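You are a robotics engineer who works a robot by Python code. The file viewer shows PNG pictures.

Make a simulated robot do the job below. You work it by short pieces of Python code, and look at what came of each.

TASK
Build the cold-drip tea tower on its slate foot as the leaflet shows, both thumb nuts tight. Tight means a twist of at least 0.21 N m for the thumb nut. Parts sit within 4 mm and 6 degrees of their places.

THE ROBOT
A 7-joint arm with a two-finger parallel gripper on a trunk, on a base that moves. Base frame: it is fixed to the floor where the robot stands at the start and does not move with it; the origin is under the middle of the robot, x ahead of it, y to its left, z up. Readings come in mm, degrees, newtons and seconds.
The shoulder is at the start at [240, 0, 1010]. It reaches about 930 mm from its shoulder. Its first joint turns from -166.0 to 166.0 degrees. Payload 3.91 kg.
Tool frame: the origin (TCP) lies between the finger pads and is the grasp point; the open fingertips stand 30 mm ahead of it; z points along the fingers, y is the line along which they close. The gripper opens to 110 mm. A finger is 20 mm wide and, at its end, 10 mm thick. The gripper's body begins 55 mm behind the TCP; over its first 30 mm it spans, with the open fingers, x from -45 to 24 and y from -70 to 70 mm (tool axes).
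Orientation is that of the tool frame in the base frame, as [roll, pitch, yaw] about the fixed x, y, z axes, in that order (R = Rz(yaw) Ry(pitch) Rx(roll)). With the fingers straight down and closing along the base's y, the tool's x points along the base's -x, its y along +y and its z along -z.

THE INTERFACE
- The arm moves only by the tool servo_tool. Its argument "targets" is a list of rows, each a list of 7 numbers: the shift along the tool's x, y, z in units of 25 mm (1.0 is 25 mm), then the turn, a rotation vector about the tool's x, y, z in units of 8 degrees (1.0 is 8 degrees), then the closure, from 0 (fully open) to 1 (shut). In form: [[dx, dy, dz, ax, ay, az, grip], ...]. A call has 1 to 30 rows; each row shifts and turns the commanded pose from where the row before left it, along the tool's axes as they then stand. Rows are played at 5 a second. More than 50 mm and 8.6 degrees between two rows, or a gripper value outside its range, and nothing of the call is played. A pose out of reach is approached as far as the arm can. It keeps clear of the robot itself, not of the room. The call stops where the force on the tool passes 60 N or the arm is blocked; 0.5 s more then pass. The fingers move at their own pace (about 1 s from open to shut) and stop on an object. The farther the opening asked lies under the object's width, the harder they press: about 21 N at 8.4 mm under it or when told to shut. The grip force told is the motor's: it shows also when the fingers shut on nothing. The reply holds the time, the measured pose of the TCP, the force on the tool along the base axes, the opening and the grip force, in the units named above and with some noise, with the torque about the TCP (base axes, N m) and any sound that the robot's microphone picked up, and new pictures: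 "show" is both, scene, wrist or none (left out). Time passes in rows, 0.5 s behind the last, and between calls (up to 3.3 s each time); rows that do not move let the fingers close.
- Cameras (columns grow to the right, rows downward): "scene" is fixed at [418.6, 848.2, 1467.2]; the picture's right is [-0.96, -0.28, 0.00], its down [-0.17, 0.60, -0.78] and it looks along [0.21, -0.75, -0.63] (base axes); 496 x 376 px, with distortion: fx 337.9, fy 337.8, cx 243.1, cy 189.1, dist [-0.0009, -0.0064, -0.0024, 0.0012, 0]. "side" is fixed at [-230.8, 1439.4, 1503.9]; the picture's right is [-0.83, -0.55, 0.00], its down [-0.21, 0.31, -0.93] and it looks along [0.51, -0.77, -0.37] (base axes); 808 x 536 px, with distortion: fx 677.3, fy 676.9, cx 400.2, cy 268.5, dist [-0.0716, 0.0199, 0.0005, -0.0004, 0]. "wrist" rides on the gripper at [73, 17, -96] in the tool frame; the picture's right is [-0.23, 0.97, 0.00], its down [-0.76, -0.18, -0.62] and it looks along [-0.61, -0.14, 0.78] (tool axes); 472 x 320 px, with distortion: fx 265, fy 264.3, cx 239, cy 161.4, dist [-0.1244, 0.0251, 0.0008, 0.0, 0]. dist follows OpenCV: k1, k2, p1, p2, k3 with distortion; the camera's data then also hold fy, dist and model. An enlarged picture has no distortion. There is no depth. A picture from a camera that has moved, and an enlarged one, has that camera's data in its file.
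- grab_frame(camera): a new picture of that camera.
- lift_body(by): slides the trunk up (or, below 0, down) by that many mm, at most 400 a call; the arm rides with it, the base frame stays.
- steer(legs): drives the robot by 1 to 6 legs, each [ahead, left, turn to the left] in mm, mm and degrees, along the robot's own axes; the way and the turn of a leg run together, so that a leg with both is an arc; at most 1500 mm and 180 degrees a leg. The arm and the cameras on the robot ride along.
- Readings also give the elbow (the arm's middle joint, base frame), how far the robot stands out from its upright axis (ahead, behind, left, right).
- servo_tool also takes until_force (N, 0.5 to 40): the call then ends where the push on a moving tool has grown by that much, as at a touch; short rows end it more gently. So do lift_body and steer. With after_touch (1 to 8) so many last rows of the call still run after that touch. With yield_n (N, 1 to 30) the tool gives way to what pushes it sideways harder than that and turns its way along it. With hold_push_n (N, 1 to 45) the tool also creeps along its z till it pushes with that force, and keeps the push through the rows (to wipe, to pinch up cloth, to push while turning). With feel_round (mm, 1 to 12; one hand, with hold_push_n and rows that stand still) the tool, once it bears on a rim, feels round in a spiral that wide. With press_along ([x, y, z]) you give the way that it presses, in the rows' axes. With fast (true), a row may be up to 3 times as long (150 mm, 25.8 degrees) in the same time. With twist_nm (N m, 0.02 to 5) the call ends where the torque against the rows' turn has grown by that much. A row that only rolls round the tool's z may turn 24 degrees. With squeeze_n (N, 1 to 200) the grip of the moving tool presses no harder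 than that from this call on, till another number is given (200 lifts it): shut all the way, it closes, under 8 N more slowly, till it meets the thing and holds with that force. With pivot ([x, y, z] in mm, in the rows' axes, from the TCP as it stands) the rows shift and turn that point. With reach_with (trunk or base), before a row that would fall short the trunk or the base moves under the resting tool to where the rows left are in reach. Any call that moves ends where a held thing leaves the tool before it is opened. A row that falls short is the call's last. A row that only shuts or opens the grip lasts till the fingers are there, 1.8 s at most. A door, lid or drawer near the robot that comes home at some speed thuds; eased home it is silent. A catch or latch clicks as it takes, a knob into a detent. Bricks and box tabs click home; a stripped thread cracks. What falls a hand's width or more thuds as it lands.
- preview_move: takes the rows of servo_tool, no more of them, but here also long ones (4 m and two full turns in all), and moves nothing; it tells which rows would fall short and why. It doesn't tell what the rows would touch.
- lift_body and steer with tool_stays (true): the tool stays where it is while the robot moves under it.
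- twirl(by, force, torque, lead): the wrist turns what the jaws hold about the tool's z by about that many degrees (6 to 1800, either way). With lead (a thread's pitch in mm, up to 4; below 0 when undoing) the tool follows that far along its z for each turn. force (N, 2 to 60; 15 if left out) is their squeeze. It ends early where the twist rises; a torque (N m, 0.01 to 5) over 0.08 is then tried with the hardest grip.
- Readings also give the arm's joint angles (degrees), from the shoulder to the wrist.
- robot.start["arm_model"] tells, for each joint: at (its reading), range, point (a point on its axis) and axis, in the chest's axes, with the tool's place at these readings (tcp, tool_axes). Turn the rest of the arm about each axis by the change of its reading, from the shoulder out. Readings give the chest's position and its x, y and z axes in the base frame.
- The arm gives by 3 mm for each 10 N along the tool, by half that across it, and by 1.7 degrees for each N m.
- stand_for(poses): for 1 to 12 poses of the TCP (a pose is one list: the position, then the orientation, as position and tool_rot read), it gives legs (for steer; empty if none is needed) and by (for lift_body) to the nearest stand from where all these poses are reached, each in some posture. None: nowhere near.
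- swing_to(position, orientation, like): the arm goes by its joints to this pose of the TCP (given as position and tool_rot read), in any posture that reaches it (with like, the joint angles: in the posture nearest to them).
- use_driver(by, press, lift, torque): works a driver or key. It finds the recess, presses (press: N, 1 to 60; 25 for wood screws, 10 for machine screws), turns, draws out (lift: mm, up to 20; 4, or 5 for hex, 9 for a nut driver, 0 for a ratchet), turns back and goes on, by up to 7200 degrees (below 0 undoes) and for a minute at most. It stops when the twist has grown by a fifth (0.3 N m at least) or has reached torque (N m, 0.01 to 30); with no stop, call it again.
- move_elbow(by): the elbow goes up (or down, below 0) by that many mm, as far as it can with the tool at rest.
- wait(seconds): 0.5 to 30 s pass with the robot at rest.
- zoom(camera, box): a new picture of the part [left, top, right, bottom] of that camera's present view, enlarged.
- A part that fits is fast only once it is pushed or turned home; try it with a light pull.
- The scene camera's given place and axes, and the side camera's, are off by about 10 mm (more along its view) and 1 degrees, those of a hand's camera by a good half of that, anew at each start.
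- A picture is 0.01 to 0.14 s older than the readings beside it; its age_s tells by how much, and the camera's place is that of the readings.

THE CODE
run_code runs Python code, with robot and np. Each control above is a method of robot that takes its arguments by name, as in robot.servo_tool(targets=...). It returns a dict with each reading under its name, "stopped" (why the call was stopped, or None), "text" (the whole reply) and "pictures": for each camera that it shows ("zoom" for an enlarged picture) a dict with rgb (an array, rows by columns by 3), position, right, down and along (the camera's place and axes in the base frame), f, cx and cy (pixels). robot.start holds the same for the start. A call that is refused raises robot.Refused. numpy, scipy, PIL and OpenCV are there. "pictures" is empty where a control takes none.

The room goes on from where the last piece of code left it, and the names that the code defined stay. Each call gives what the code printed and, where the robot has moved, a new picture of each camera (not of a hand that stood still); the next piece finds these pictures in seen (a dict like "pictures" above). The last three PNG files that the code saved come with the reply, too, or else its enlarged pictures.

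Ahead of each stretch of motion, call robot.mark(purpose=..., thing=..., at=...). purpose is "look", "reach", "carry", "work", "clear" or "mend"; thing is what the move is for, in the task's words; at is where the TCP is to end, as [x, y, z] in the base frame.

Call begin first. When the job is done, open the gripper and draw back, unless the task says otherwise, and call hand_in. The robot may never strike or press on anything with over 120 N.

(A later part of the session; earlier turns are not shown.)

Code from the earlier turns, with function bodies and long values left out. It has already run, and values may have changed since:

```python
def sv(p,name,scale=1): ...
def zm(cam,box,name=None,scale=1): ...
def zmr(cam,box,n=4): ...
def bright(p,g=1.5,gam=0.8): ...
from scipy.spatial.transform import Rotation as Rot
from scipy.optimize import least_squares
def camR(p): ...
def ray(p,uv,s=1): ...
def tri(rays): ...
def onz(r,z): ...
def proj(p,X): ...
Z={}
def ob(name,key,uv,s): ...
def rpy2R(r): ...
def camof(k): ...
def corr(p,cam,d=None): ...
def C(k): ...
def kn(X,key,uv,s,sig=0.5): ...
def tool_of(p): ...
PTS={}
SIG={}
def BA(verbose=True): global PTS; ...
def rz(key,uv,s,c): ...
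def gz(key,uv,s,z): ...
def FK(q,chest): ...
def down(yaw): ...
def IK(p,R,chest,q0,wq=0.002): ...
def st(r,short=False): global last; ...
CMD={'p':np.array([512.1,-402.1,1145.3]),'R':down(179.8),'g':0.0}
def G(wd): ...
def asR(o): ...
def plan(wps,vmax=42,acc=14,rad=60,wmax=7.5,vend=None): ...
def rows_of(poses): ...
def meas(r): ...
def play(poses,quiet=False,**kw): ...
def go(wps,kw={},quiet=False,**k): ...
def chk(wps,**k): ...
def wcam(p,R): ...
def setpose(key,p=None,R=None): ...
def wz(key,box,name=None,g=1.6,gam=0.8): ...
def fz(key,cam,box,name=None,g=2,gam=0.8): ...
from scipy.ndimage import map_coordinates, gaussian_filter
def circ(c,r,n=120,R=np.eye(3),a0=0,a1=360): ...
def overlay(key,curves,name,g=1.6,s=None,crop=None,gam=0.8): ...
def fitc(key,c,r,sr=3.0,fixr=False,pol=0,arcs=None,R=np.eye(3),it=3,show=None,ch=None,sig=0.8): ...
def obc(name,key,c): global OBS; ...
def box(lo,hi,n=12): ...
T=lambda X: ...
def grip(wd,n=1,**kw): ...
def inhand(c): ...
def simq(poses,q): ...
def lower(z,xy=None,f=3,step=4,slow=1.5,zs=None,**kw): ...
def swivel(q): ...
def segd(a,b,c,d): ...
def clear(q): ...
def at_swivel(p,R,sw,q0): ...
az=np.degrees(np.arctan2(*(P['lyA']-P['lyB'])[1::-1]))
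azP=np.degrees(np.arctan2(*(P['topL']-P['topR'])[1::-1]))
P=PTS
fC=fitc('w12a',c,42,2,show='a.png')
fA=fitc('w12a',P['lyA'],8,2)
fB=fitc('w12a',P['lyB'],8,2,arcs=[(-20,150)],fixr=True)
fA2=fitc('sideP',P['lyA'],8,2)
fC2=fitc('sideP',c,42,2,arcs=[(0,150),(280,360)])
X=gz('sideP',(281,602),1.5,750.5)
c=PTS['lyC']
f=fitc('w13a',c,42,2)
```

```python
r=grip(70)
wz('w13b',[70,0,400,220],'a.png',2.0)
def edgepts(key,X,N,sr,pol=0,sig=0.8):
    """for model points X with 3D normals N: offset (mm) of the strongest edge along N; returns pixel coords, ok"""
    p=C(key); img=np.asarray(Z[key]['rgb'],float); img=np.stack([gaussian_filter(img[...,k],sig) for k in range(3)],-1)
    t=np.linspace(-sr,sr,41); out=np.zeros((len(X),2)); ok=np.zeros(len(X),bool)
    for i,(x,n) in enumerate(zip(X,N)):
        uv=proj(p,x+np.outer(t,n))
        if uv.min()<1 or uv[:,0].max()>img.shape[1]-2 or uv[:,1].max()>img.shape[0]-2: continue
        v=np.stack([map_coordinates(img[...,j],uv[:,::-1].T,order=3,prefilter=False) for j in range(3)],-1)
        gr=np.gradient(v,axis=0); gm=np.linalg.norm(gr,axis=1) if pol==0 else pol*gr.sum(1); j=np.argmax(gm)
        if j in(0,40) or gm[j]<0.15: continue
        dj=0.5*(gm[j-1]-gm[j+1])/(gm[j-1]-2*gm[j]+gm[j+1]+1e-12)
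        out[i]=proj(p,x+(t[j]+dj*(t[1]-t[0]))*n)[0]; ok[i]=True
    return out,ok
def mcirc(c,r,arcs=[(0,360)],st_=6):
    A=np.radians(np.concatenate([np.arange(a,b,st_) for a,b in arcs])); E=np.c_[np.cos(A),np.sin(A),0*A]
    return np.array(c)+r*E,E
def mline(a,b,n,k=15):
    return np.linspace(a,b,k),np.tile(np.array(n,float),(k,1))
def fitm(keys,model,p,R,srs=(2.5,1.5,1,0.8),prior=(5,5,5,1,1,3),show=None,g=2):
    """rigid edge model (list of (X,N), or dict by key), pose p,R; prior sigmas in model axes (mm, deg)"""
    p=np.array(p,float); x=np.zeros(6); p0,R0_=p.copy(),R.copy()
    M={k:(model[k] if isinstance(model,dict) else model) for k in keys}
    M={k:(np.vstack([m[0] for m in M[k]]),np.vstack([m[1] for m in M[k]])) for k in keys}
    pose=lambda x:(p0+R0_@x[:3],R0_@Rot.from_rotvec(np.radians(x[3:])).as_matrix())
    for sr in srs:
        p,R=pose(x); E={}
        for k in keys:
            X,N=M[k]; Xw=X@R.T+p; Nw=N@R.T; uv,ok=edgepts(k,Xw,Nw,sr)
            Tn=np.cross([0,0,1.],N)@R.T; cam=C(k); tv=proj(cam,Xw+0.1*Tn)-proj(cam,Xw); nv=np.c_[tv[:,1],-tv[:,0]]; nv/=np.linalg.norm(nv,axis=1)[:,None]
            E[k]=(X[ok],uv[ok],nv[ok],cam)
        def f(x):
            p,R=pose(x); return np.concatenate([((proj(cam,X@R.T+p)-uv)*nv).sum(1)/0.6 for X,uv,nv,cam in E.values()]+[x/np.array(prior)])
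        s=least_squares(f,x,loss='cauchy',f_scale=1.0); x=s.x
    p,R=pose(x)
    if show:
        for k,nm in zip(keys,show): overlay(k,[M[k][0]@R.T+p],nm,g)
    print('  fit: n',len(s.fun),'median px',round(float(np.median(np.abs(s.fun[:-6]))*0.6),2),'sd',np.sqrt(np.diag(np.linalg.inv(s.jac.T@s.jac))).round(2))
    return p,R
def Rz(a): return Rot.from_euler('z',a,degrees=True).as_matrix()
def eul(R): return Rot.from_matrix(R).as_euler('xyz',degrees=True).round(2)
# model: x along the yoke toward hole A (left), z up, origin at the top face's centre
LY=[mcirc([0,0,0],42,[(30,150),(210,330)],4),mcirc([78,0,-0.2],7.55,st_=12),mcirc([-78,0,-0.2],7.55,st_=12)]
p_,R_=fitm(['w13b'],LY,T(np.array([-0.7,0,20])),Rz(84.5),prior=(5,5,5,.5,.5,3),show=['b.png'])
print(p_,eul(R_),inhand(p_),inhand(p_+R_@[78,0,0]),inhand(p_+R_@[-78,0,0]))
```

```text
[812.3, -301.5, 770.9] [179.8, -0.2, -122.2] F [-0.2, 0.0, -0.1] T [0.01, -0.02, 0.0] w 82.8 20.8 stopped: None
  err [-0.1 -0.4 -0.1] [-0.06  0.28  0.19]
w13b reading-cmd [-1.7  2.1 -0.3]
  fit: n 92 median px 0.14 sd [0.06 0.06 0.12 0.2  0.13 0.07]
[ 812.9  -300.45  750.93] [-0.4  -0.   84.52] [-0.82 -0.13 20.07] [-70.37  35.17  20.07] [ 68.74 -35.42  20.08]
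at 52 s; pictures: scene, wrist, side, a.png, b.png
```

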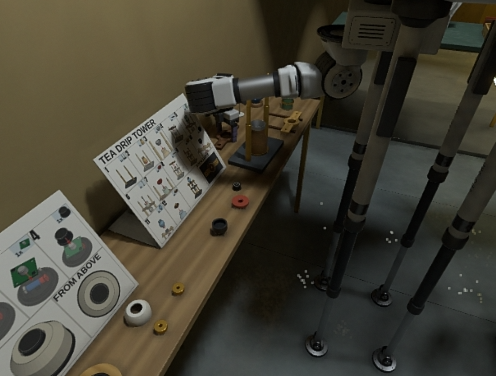

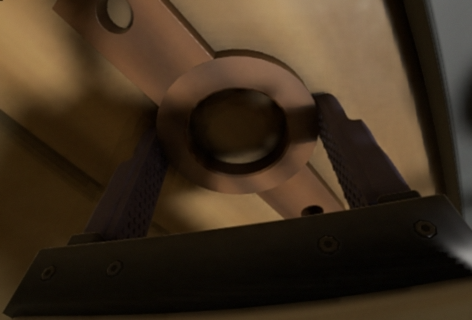

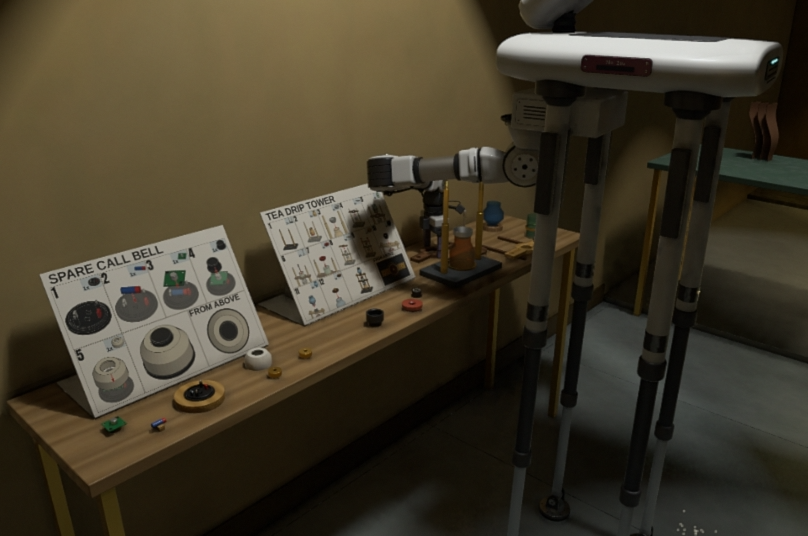

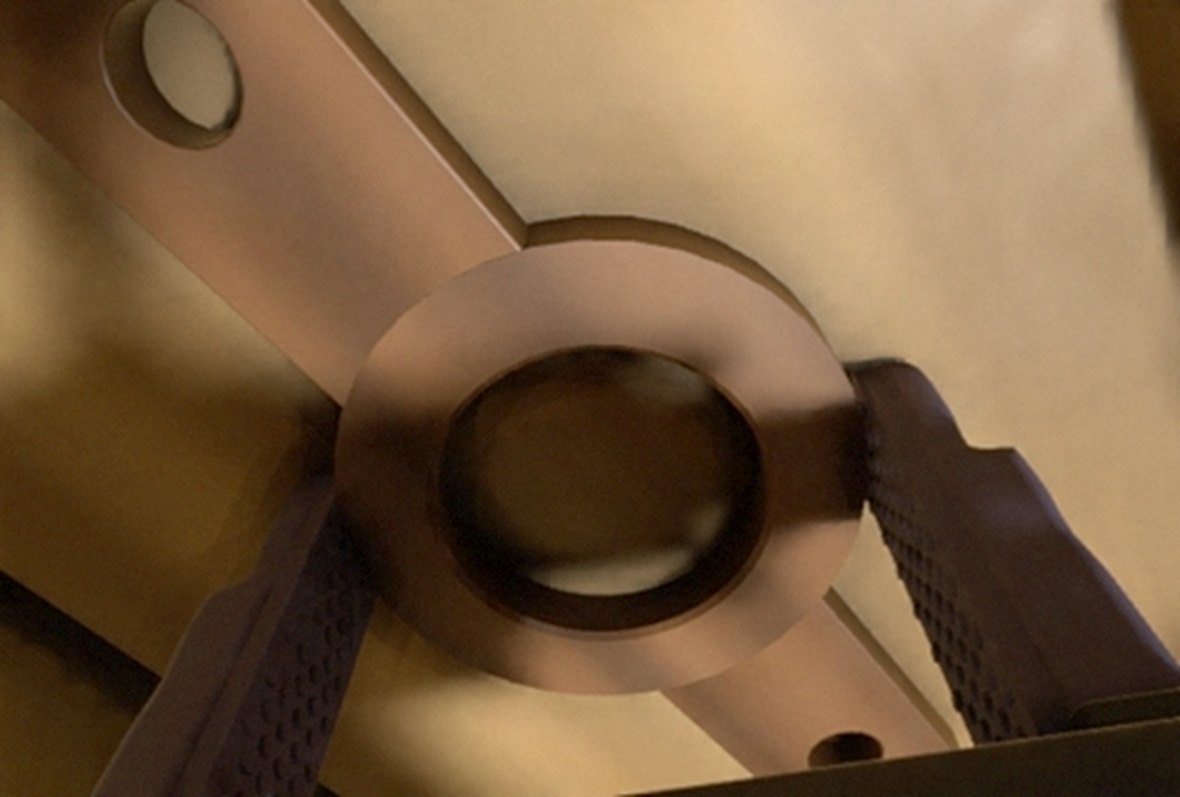

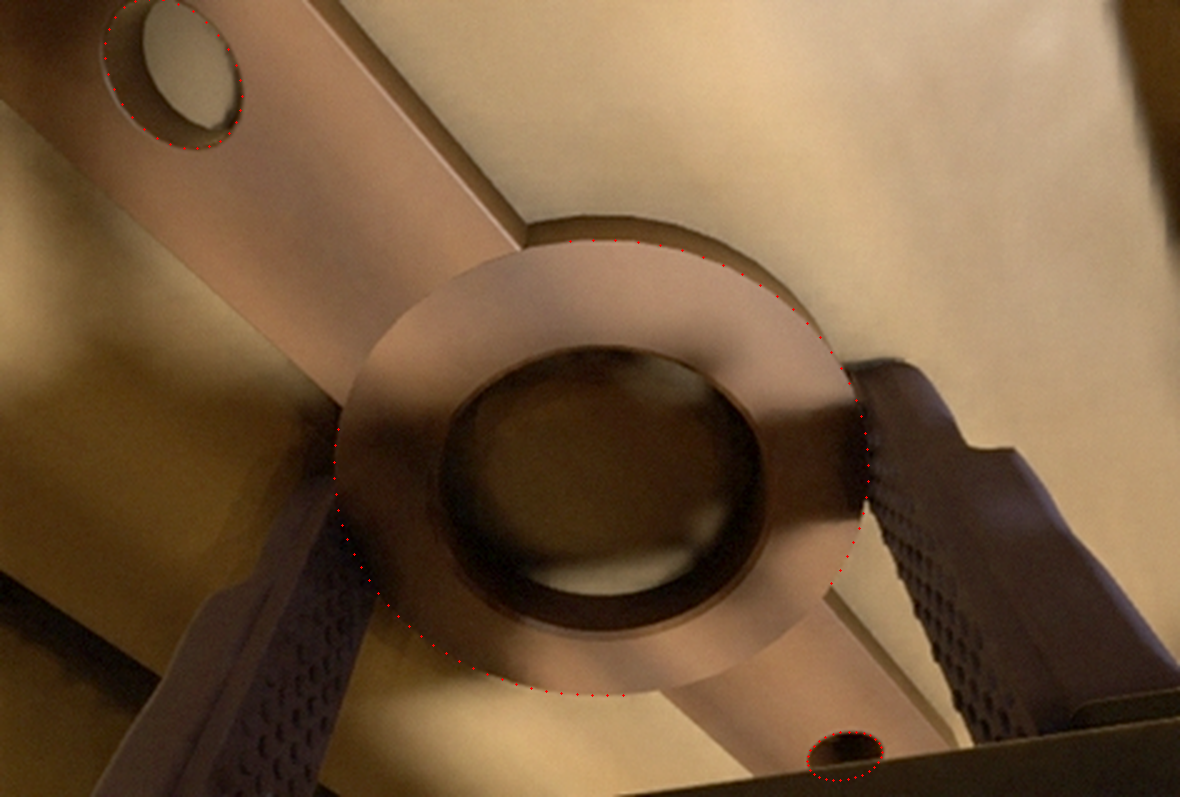

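```python
HOLD=(CMD['R'].T@(p_-CMD['p']),CMD['R'].T@R_)
def held(): return CMD['p']+CMD['R']@HOLD[0],CMD['R']@HOLD[1]
P=PTS; AX=((P['topL']+P['topR'])/2)[:2]; azP=np.degrees(np.arctan2(*(P['topL']-P['topR'])[1::-1]))
yw=eul(CMD['R'])[2]+azP-eul(R_)[2]; t=AX-(down(yw)@HOLD[0])[:2]; print(AX,azP,yw,t)
robot.mark(purpose='carry',thing='lower yoke',at=[t[0],t[1],939])
c=CMD['p']
go([((c[0],c[1],900),None),((c[0]-15,c[1]+10,1110),yw+2),((t[0],t[1],1110),yw),((t[0],t[1],1068),yw)],rad=[60,60,25],vmax=38,acc=12)
wz('w14a',[70,0,400,220],'a.png',2.0)
fz('sideQ','side',[430,160,500,200],'b.png',2.5)
p_,R_=fitm(['w14a'],LY,*held(),prior=(5,5,5,2,2,3));print(p_,eul(R_),inhand(p_))
```

```text
[ 660.36 -210.97] 79.32350483008983 -127.58649516991017 [ 659.76 -211.54]
time_s: 56.4
position: [658.7, -210.4, 1068.3]
tool_rot: [179.8, 0.0, -127.5]
ft_force: [-0.1, -1.6, -0.2]
wrist_torque: [0.01, -0.02, 0.01]
gripper_width: 82.8
grasp_force: 21.2
joint angles: [-41.7, 102.9, 67.3, 138.8, 64.3, 94.5, 26.6]
elbow: [695.2, 147.7, 1231.0]
joints allow a turn about the tool's z of: [150.0, -210.0]
trunk travel left (down, up): [-653.0, 30.0]
robot x, y, heading: [171.2, -59.3, 0.1]
stands out: [594.0, 340.0, 340.0, 340.0]
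chest position: [313.7, -59.8, 1135.6]
chest axes: [[1.0, -0.0015, 0.0], [0.0015, 1.0, 0.0], [0.0, 0.0, 1.0]]
  err [-1.1  1.1  0.3] [0.12 0.16 0.09]
w14a reading-cmd [-1.4  2.8  0.2]
  fit: n 95 median px 0.2 sd [0.07 0.06 0.12 0.2  0.15 0.08]
[ 660.32 -210.94 1048.05] [-0.41  0.12 79.25] [-0.81 -0.07 19.95]
at 56 s; pictures: scene, wrist, side, a.png, b.png
```

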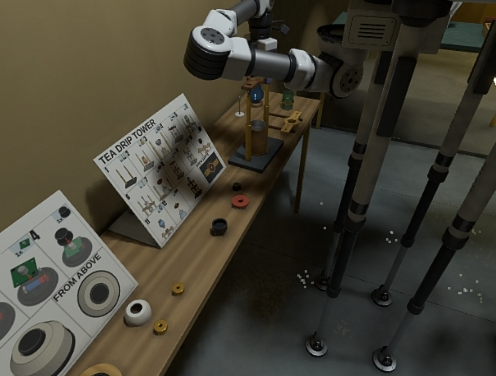

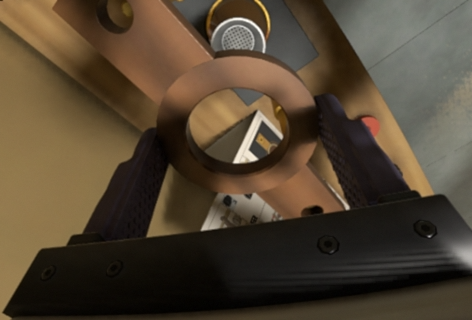

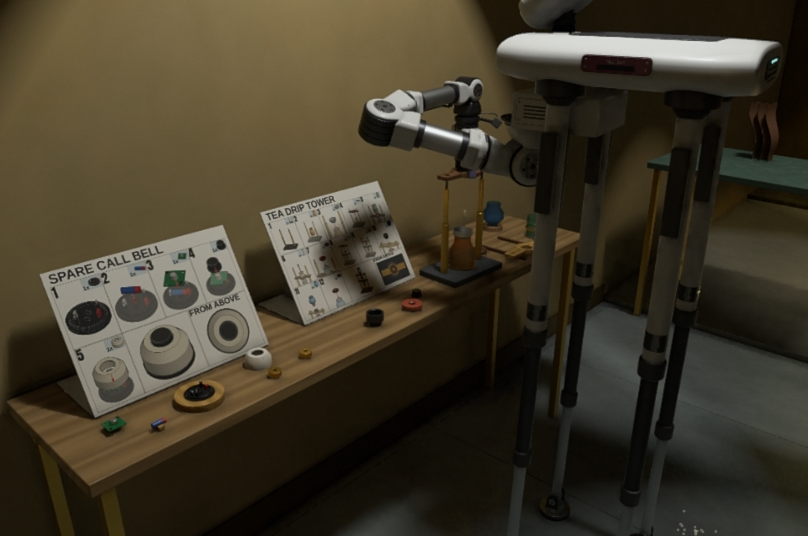

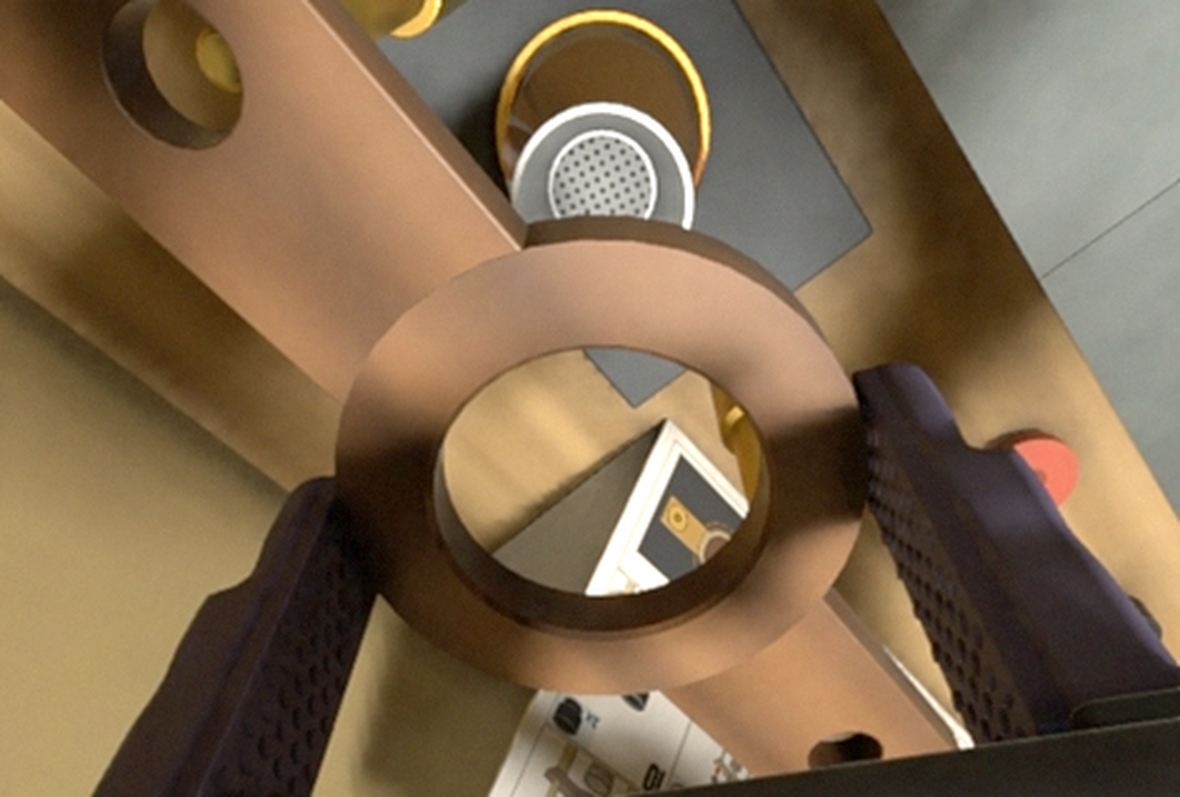

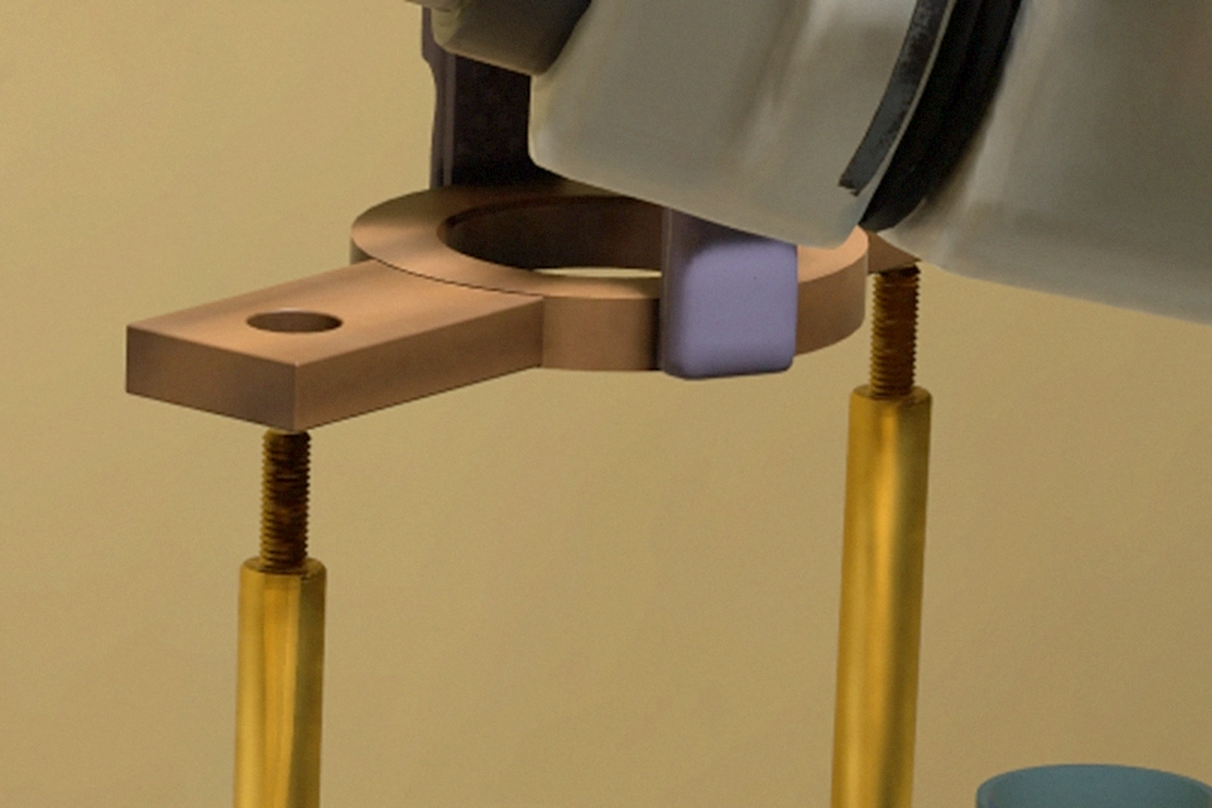

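```python
P=PTS
print([rz('sideQ',uv,1.5,P['topL']) for uv in [(247,321),(342,322),(262,470),(309,470),(238,600),(326,600)]])
r=lower(1046,xy=CMD['p'][:2]+[0.4,0.2],zs=1046,step=4.4,f=2.5)
wz('w15a',[70,0,170,70],'a.png',2.0); wz('w15b',[70,0,400,230],None)
fz('sideR','side',[430,160,500,200],'b.png',2.5)
fz('sceneR','scene',[232,65,282,105],'c.png',2.5)
```

```text
[(-7.0, 1047.9), (8.0, 1048.0), (-4.0, 1023.8), (3.5, 1023.9), (-7.2, 1002.4), (6.8, 1002.7)]
time_s: 58.1
position: [660.0, -211.2, 1047.3]
tool_rot: [179.8, 0.0, -127.5]
ft_force: [-0.8, 0.1, -1.7]
wrist_torque: [0.02, -0.03, 0.0]
gripper_width: 82.8
grasp_force: 21.1
joint angles: [-41.6, 101.7, 70.8, 140.2, 67.7, 92.8, 26.2]
elbow: [698.7, 145.2, 1218.6]
joints allow a turn about the tool's z of: [150.0, -200.0]
trunk travel left (down, up): [-653.0, 30.0]
robot x, y, heading: [171.2, -59.3, 0.1]
stands out: [596.0, 340.0, 340.0, 340.0]
chest position: [313.7, -59.8, 1135.6]
chest axes: [[1.0, -0.0015, 0.0], [0.0015, 1.0, 0.0], [0.0, 0.0, 1.0]]
  err [-0.2  0.1  0. ] stopped None
w15a reading-cmd [ 0.1  0.4 -1.9]
w15b reading-cmd [ 0.1  0.4 -1.9]
at 58 s; pictures: scene, wrist, side, a.png, b.png, c.png
```

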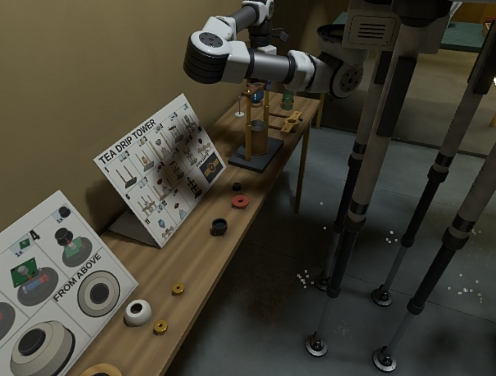

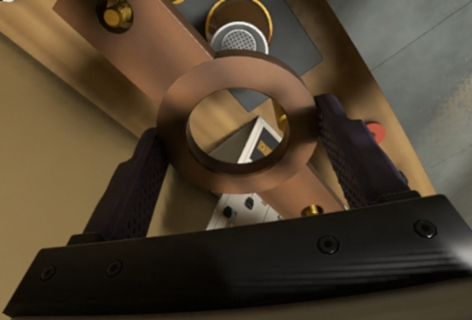

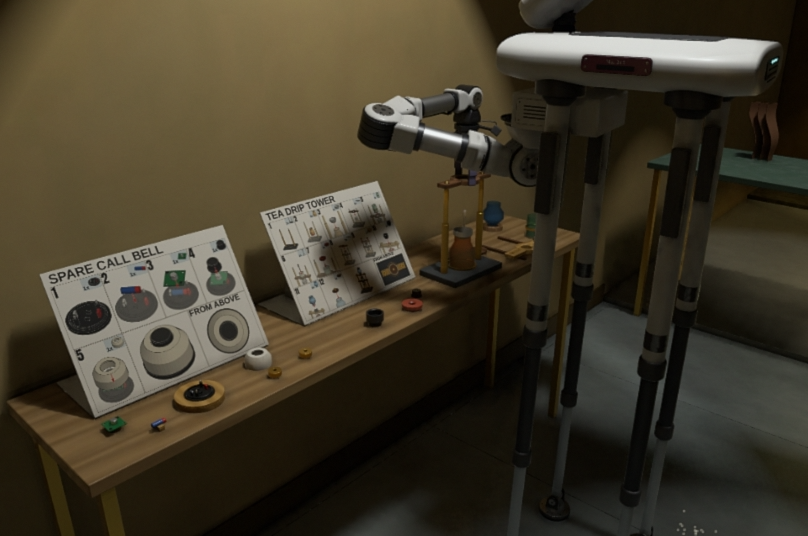

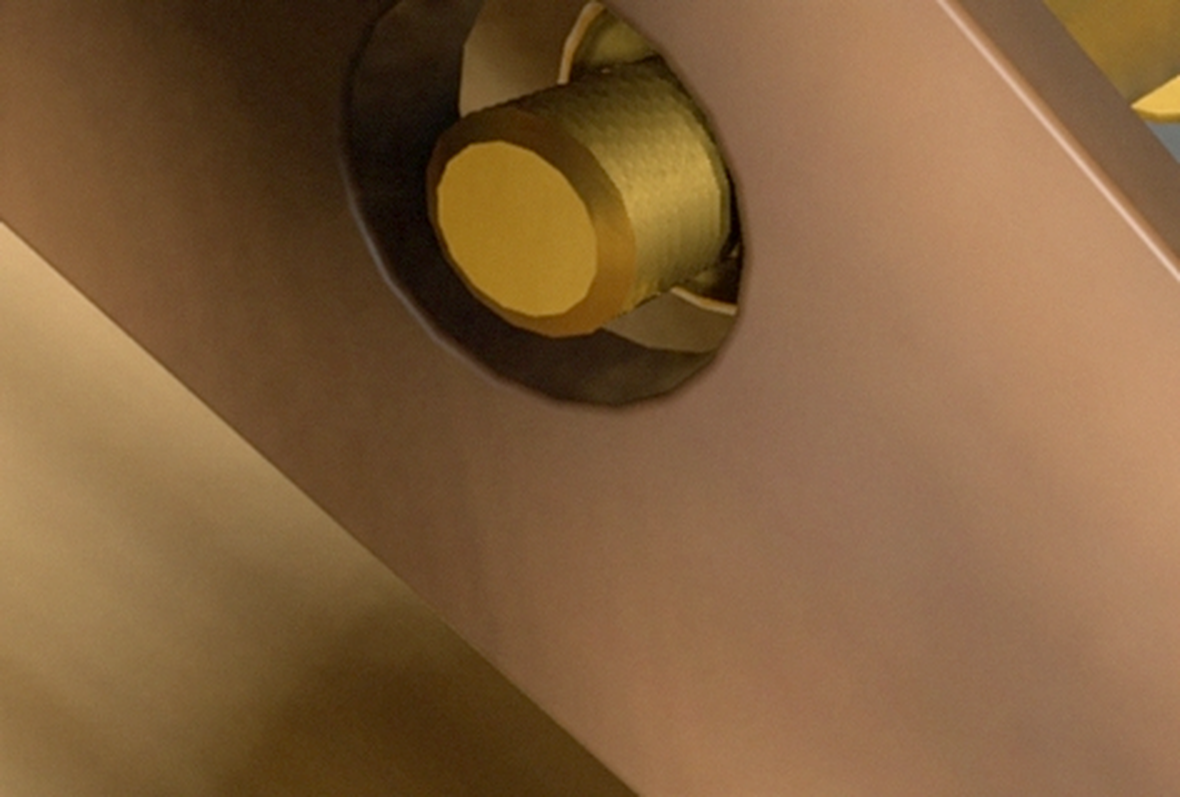

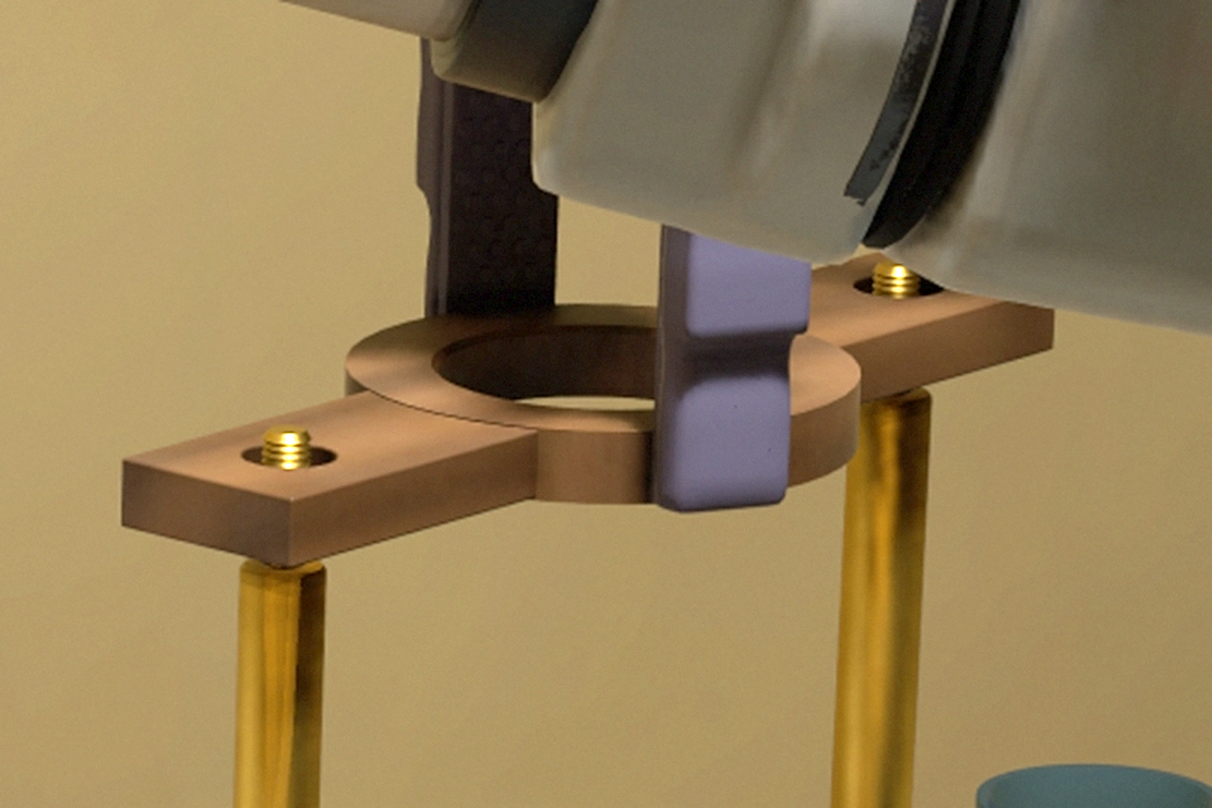

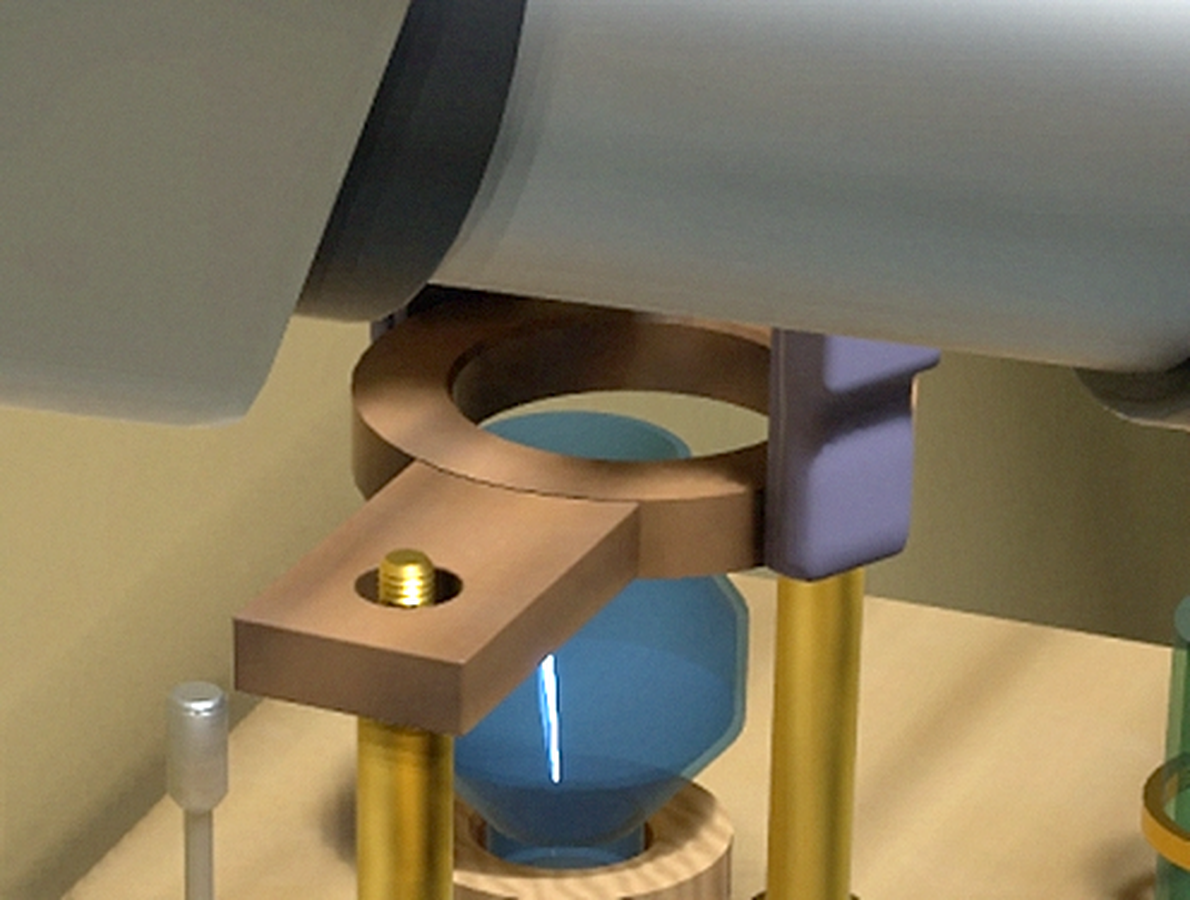

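```python
CMD['p'][2]=1046; setpose('w15a'); setpose('w15b')
def lower(z,xy=None,f=3,step=4,slow=1.5,zs=None,quiet=False,**kw):
    p=CMD['p'].copy(); xy=p[:2] if xy is None else np.array(xy,float); zs=z+6 if zs is None else zs
    zz=[];c=p[2]
    while c>z+1e-6:
        c=max(z,c-(step if c-step>=zs-1e-6 else slow)); zz.append(c)
    poses=[(np.r_[p[:2]+(xy-p[:2])*min(1,(i+1)/2),c],CMD['R'],CMD['g']) for i,c in enumerate(zz)]
    assert len(poses)<=30,len(poses)
    r=robot.servo_tool(targets=rows_of(poses),until_force=f,**kw); st(r,quiet)
    m,R=meas(r)
    CMD['p']=np.r_[xy,m[2]-0.5 if r['stopped'] else z]
    print('  err',(m-CMD['p']).round(1)); return r
print([rz('sideR',uv,1.5,P['topL']) for uv in [(241,456),(337,457),(262,447),(310,447),(287,429)]])
print([rz('sideR',uv,1.5,P['topR']) for uv in [(853,285),(943,287),(872,282),(920,282),(896,264)]])
print([rz('sceneR',uv,2.4,P['topL']) for uv in [(355,586),(463,587),(379,580),(434,580),(406,555)]])
p_,R_=fitm(['w15b'],LY,*held(),prior=(5,5,5,2,2,3));print(p_,eul(R_),inhand(p_),p_+R_@[-78,0,0],p_+R_@[78,0,0])
h=fitc('w15a',p_+R_@[-78,0,-0.2],7.55,1);print(h)
for dz in (3.5,4.2): print(dz,fitc('w15a',h[0]+[0,0,dz],2.9,0.7))
```

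```text
[(-7.4, 1026.0), (7.8, 1026.1), (-4.1, 1027.5), (3.5, 1027.7), (-0.2, 1030.5)]
[(-7.4, 1026.6), (7.6, 1026.8), (-4.2, 1027.2), (3.8, 1027.5), (-0.4, 1030.4)]
[(-7.3, 1025.9), (7.9, 1025.8), (-3.9, 1026.8), (3.8, 1026.8), (-0.2, 1030.5)]
  fit: n 94 median px 0.17 sd [0.07 0.06 0.14 0.21 0.16 0.08]
[ 660.79 -210.79 1026.01] [-0.3   0.03 79.32] [-0.81 -0.16 19.99] [ 646.33 -287.44 1026.05] [ 675.24 -134.15 1025.97]
(array([ 646.35, -287.48, 1025.85]), np.float64(7.69), 0.07, 87)
3.5 (array([ 646.72, -287.1 , 1029.35]), np.float64(2.99), 0.01, 120)
4.2 (array([ 646.44, -286.93, 1030.05]), np.float64(2.97), 0.01, 120)
at 58 s; pictures: none, as the robot has not moved
```

```python
def lowerz(zz,xy=None,f=3,quiet=False,**kw):
    p=CMD['p'].copy(); xy=p[:2] if xy is None else np.array(xy,float)
    poses=[(np.r_[p[:2]+(xy-p[:2])*min(1,(i+1)/2),c],CMD['R'],CMD['g']) for i,c in enumerate(zz)]
    assert len(poses)<=30,len(poses)
    r=robot.servo_tool(targets=rows_of(poses),until_force=f,**kw); st(r,quiet)
    m,R=meas(r); CMD['p']=np.r_[xy,m[2]-0.5 if r['stopped'] else zz[-1]]
    print('  err',(m-CMD['p']).round(1)); return r
zz=[1043.5,1041,1039,1037,1034]+list(np.arange(1029,943,-5.))+[941.5,940,938.5,937,935.5]
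r=lowerz(zz,xy=CMD['p'][:2]+[0.2,0.55])
fz('sideS','side',[425,190,505,240],'b.png',2.5)
wz('w16a',[70,0,400,230],'a.png',2.0)
```

```text
time_s: 64.1
position: [659.3, -210.3, 940.0]
tool_rot: [179.8, 0.0, -127.5]
ft_force: [0.6, -0.4, 0.5]
wrist_torque: [-0.08, 0.0, 0.04]
gripper_width: 82.8
grasp_force: 21.2
joint angles: [-40.8, 95.8, 90.0, 144.1, 86.4, 85.2, 24.2]
elbow: [709.2, 148.5, 1169.6]
joints allow a turn about the tool's z of: [140.0, -200.0]
trunk travel left (down, up): [-651.0, 31.0]
robot x, y, heading: [171.2, -59.3, 0.1]
stands out: [598.0, 340.0, 340.0, 340.0]
chest position: [313.6, -59.8, 1135.6]
chest axes: [[1.0, -0.0015, 0.0001], [0.0015, 1.0, 0.0], [-0.0001, 0.0, 1.0]]
stopped in row 28: the force on the tool changed by as much as was asked; the commanded pose now lies on the row's line, as far along as the tool got
  err [-1.1  0.5  0.5]
w16a reading-cmd [-1.9  1.6  0.4]
at 64 s; pictures: scene, wrist, side, b.png, a.png
```

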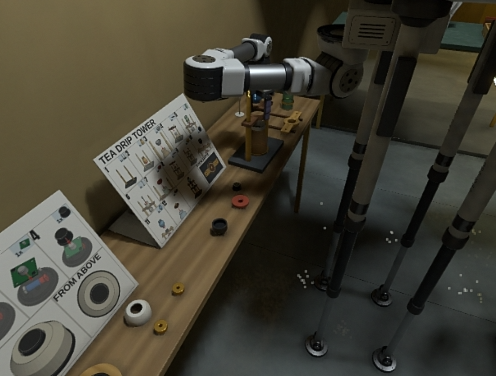

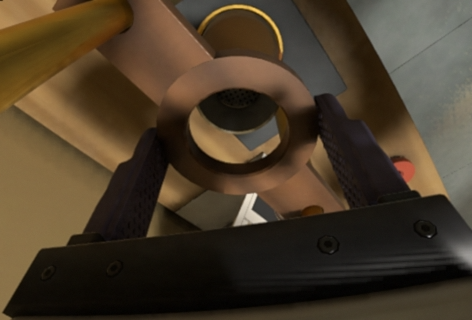

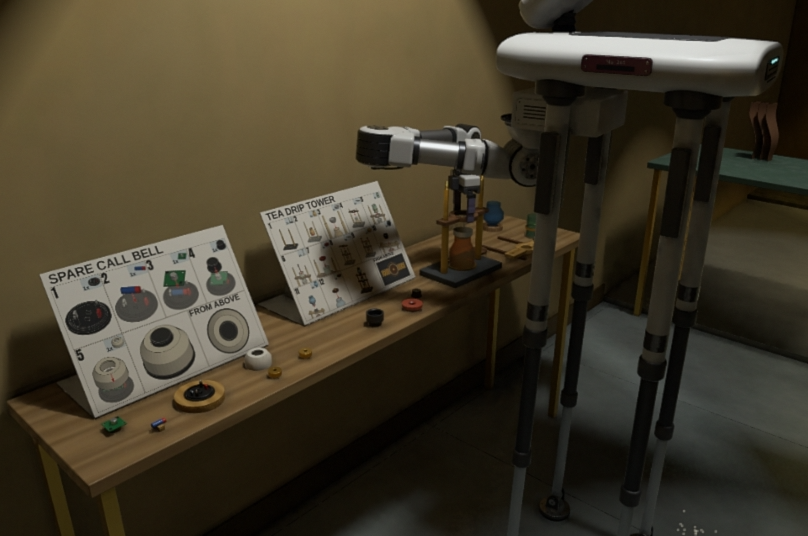

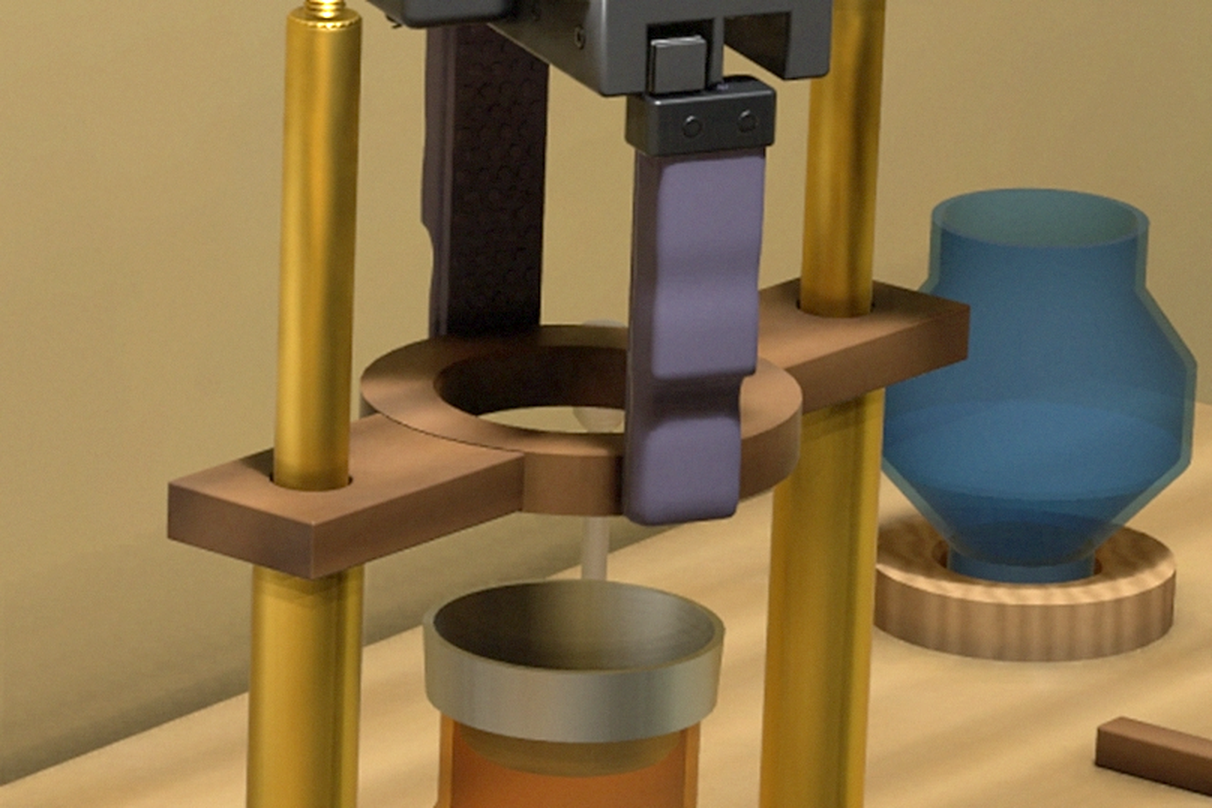

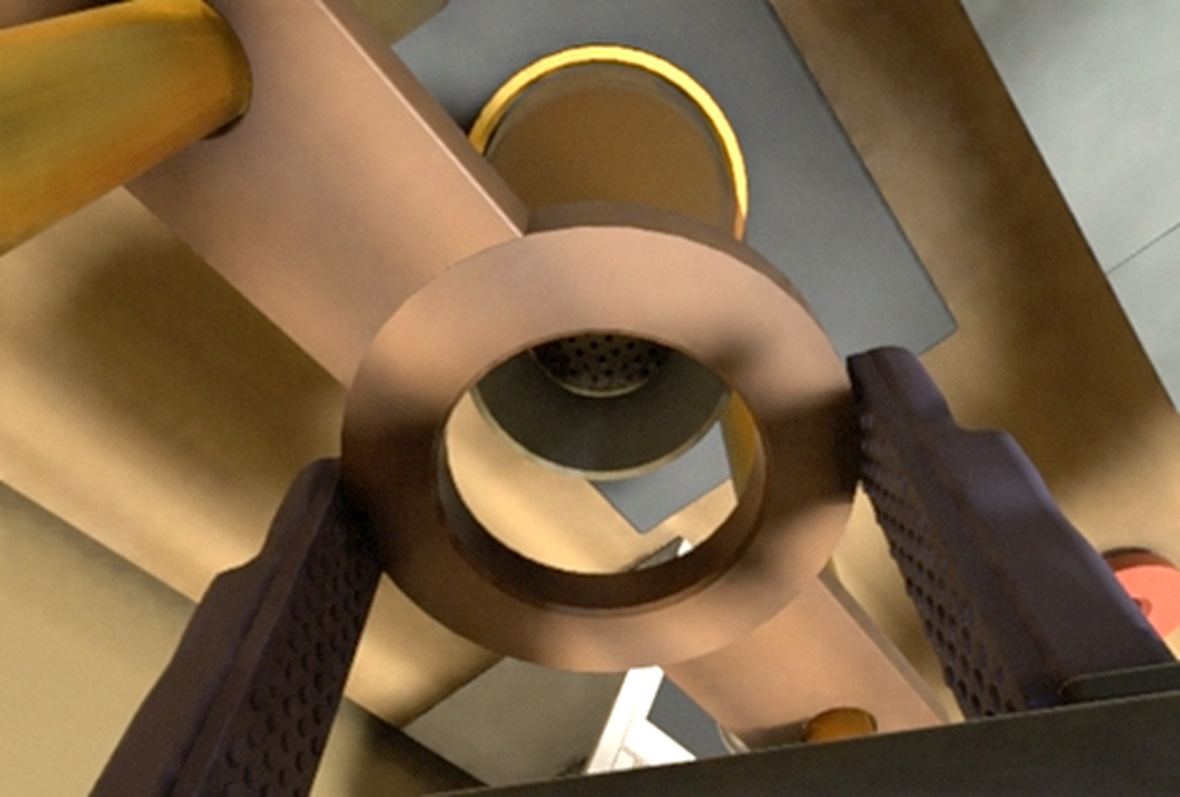

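```python
P=PTS
fy=fitc('sideS',[660.4,-210.9,919],42,2,arcs=[(0,130),(190,260)]);print(fy,[rz('sideS',uv,1.5,AX) for uv in [(362,385),(802,395)]])
print('green',[rz('sceneD',uv,2.4,P['green']) for uv in [(748,388),(882,396),(731,488),(885,494),(731,500),(884,508),(736,565),(868,572),(754,390),(876,396)]])
robot.mark(purpose='clear',thing='lower yoke',at=[660,-210.8,1090])
grip(96)
c=P['green']; p=CMD['p']
robot.mark(purpose='reach',thing='chamber',at=[c[0],c[1],815])
go([((p[0],p[1],1090),None,96),((c[0]+10,c[1]+110,1085),228,78),((c[0],c[1],915),225,72)],rad=[35,90])
print(swivel(last['joint angles']),clear(last['joint angles']))
wz('w17a',[150,0,330,150],'a.png',2.0)
```

```text
(array([ 661.68, -213.25,  919.  ]), np.float64(42.28), 0.17, 38) [(-41.5, 919.7), (42.0, 920.5)]
green [(-25.8, 814.4), (25.7, 814.0), (-29.6, 772.9), (30.5, 774.0), (-29.2, 767.9), (30.7, 768.1), (-25.4, 740.4), (26.9, 740.6), (-23.4, 813.7), (23.5, 813.9)]
[659.3, -210.3, 940.0] [179.8, 0.0, -127.5] F [-0.5, -0.1, -0.1] T [-0.01, 0.01, 0.01] w 95.6 0.0 stopped: None
  err [-1.1  0.5  0.5] [0.12 0.16 0.09]
time_s: 69.0
position: [613.9, -634.5, 915.7]
tool_rot: [179.7, 0.2, -134.8]
ft_force: [0.2, -0.2, -0.2]
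wrist_torque: [0.04, 0.0, 0.0]
gripper_width: 72.9
grasp_force: 0.0
joint angles: [33.4, 96.2, 100.5, 76.3, 81.2, 81.6, 26.4]
elbow: [694.9, -286.2, 1169.9]
joints allow a turn about the tool's z of: [140.0, -200.0]
trunk travel left (down, up): [-651.0, 31.0]
robot x, y, heading: [171.2, -59.3, 0.1]
stands out: [590.0, 340.0, 340.0, 637.0]
chest position: [314.6, -59.9, 1138.0]
chest axes: [[1.0, -0.0015, -0.0001], [0.0015, 1.0, 0.0], [0.0001, 0.0, 1.0]]
  err [-0.6  1.   0.7] [0.35 0.07 0.2 ]
12.1 73
w17a reading-cmd [-1.7  0.9  0.5]
at 69 s; pictures: scene, wrist, side, a.png
```

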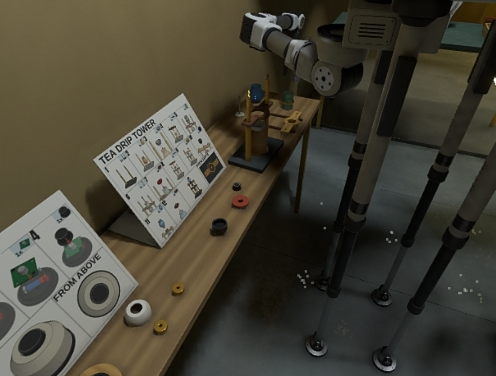

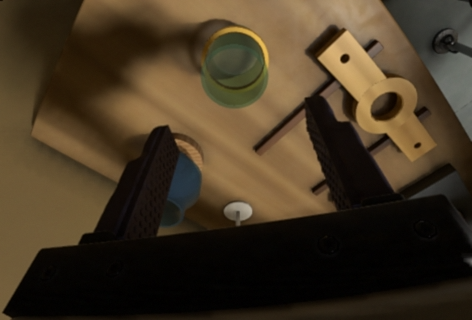

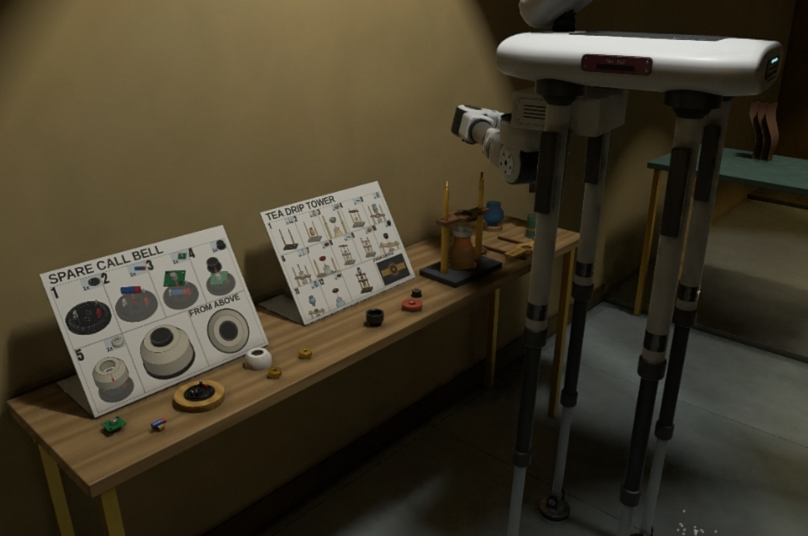

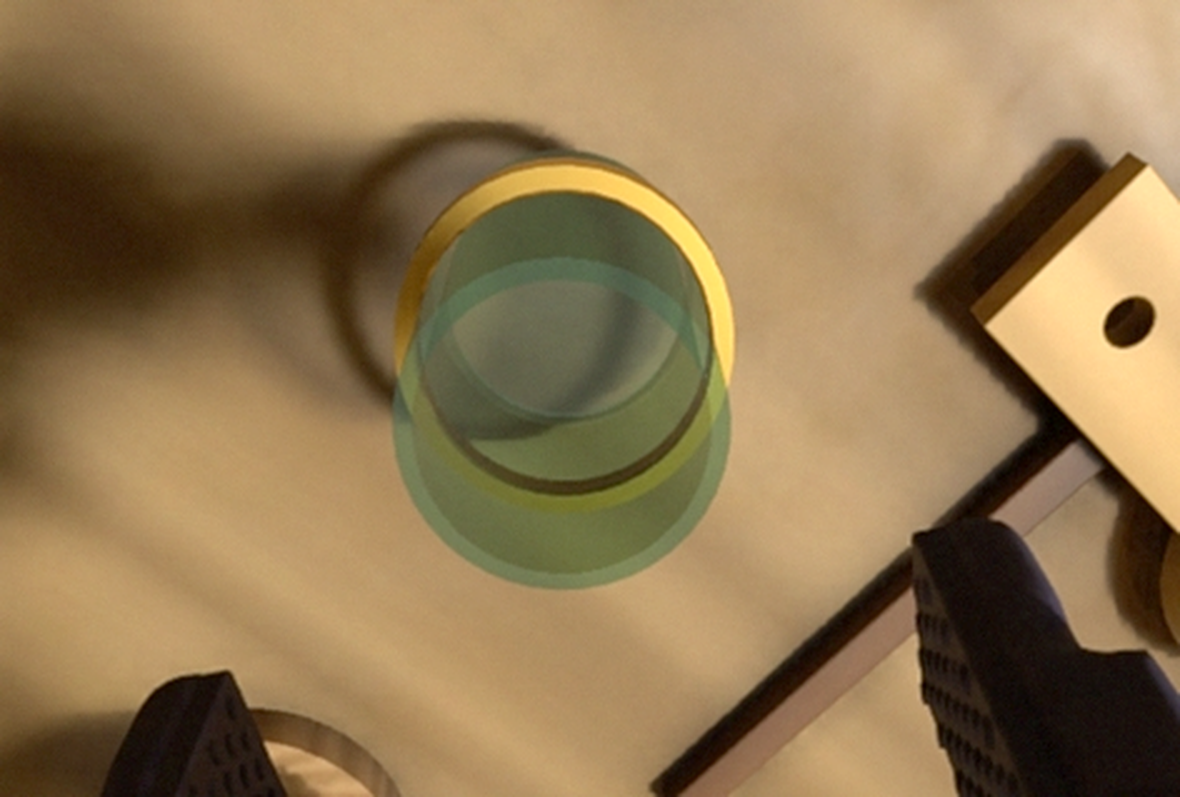

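```python
wz('w17b',[300,20,450,175],'b.png',1.5)
P=PTS
c0=onz(ray(C('w17a'),(562,425),2.5),814.4)
f=fitc('w17a',c0,25.8,1.2);print(f,fitc('w17a',c0,23,1.2)); obc('green','w17a',f[0]); SIG['green']=1
g2=fitc('sceneD',P['green'],25.8,1.5);print(g2); obc('green','sceneD',g2[0])
for n,rr in (('tyA',4.6),('tyB',4.6),('tyC',34)):
    h=fitc('w17b',P[n],rr,2.5);print(n,h); obc(n,'w17b',h[0])
BA(False); c=fitc('w17a',PTS['green'],25.8,1.2)[0]; print(PTS['green'],c)
print(clear(at_swivel(np.r_[c[:2],821],down(225),12,np.array(last['joint angles']))))
go([((c[0],c[1],821),225,70)],vmax=28,acc=10,quiet=True)
print(swivel(last['joint angles']),clear(last['joint angles']))
wz('w18a',[150,30,330,210],'a.png',2.0)
f=fitc('w18a',c,25.8,1.5);print(f,inhand(f[0]))
```

```text
w17b reading-cmd [-1.7  0.9  0.5]
(array([ 616.03, -637.89,  814.4 ]), np.float64(25.74), 0.03, 113) (array([ 614.61, -638.77,  814.4 ]), np.float64(24.17), 0.25, 73)
(array([ 614.24, -635.04,  814.41]), np.float64(26.11), 0.2, 77)
tyA (array([ 581.5 , -397.07,  759.89]), np.float64(4.44), 0.04, 120)
tyB (array([ 559.7 , -550.39,  759.95]), np.float64(4.57), 0.01, 120)
tyC (array([ 570.74, -473.35,  759.77]), np.float64(33.92), 0.06, 107)
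[ 615.83 -637.08  812.93] [ 616.61 -637.59  812.93]
23
[616.5, -637.4, 820.8] [179.9, 0.2, -134.9] F [0.1, 0.0, -0.8] T [0.0, 0.01, 0.0] w 69.8 0.0 stopped: None
  err [-0.1  0.2 -0.2] [ 0.21 -0.07  0.1 ]
12.0 24
w18a reading-cmd [0.2 0.6 0.3]
(array([ 615.35, -636.85,  812.93]), np.float64(26.01), 0.04, 114) [0.37 1.41 8.07]
at 71 s; pictures: scene, wrist, side, b.png, a.png
```

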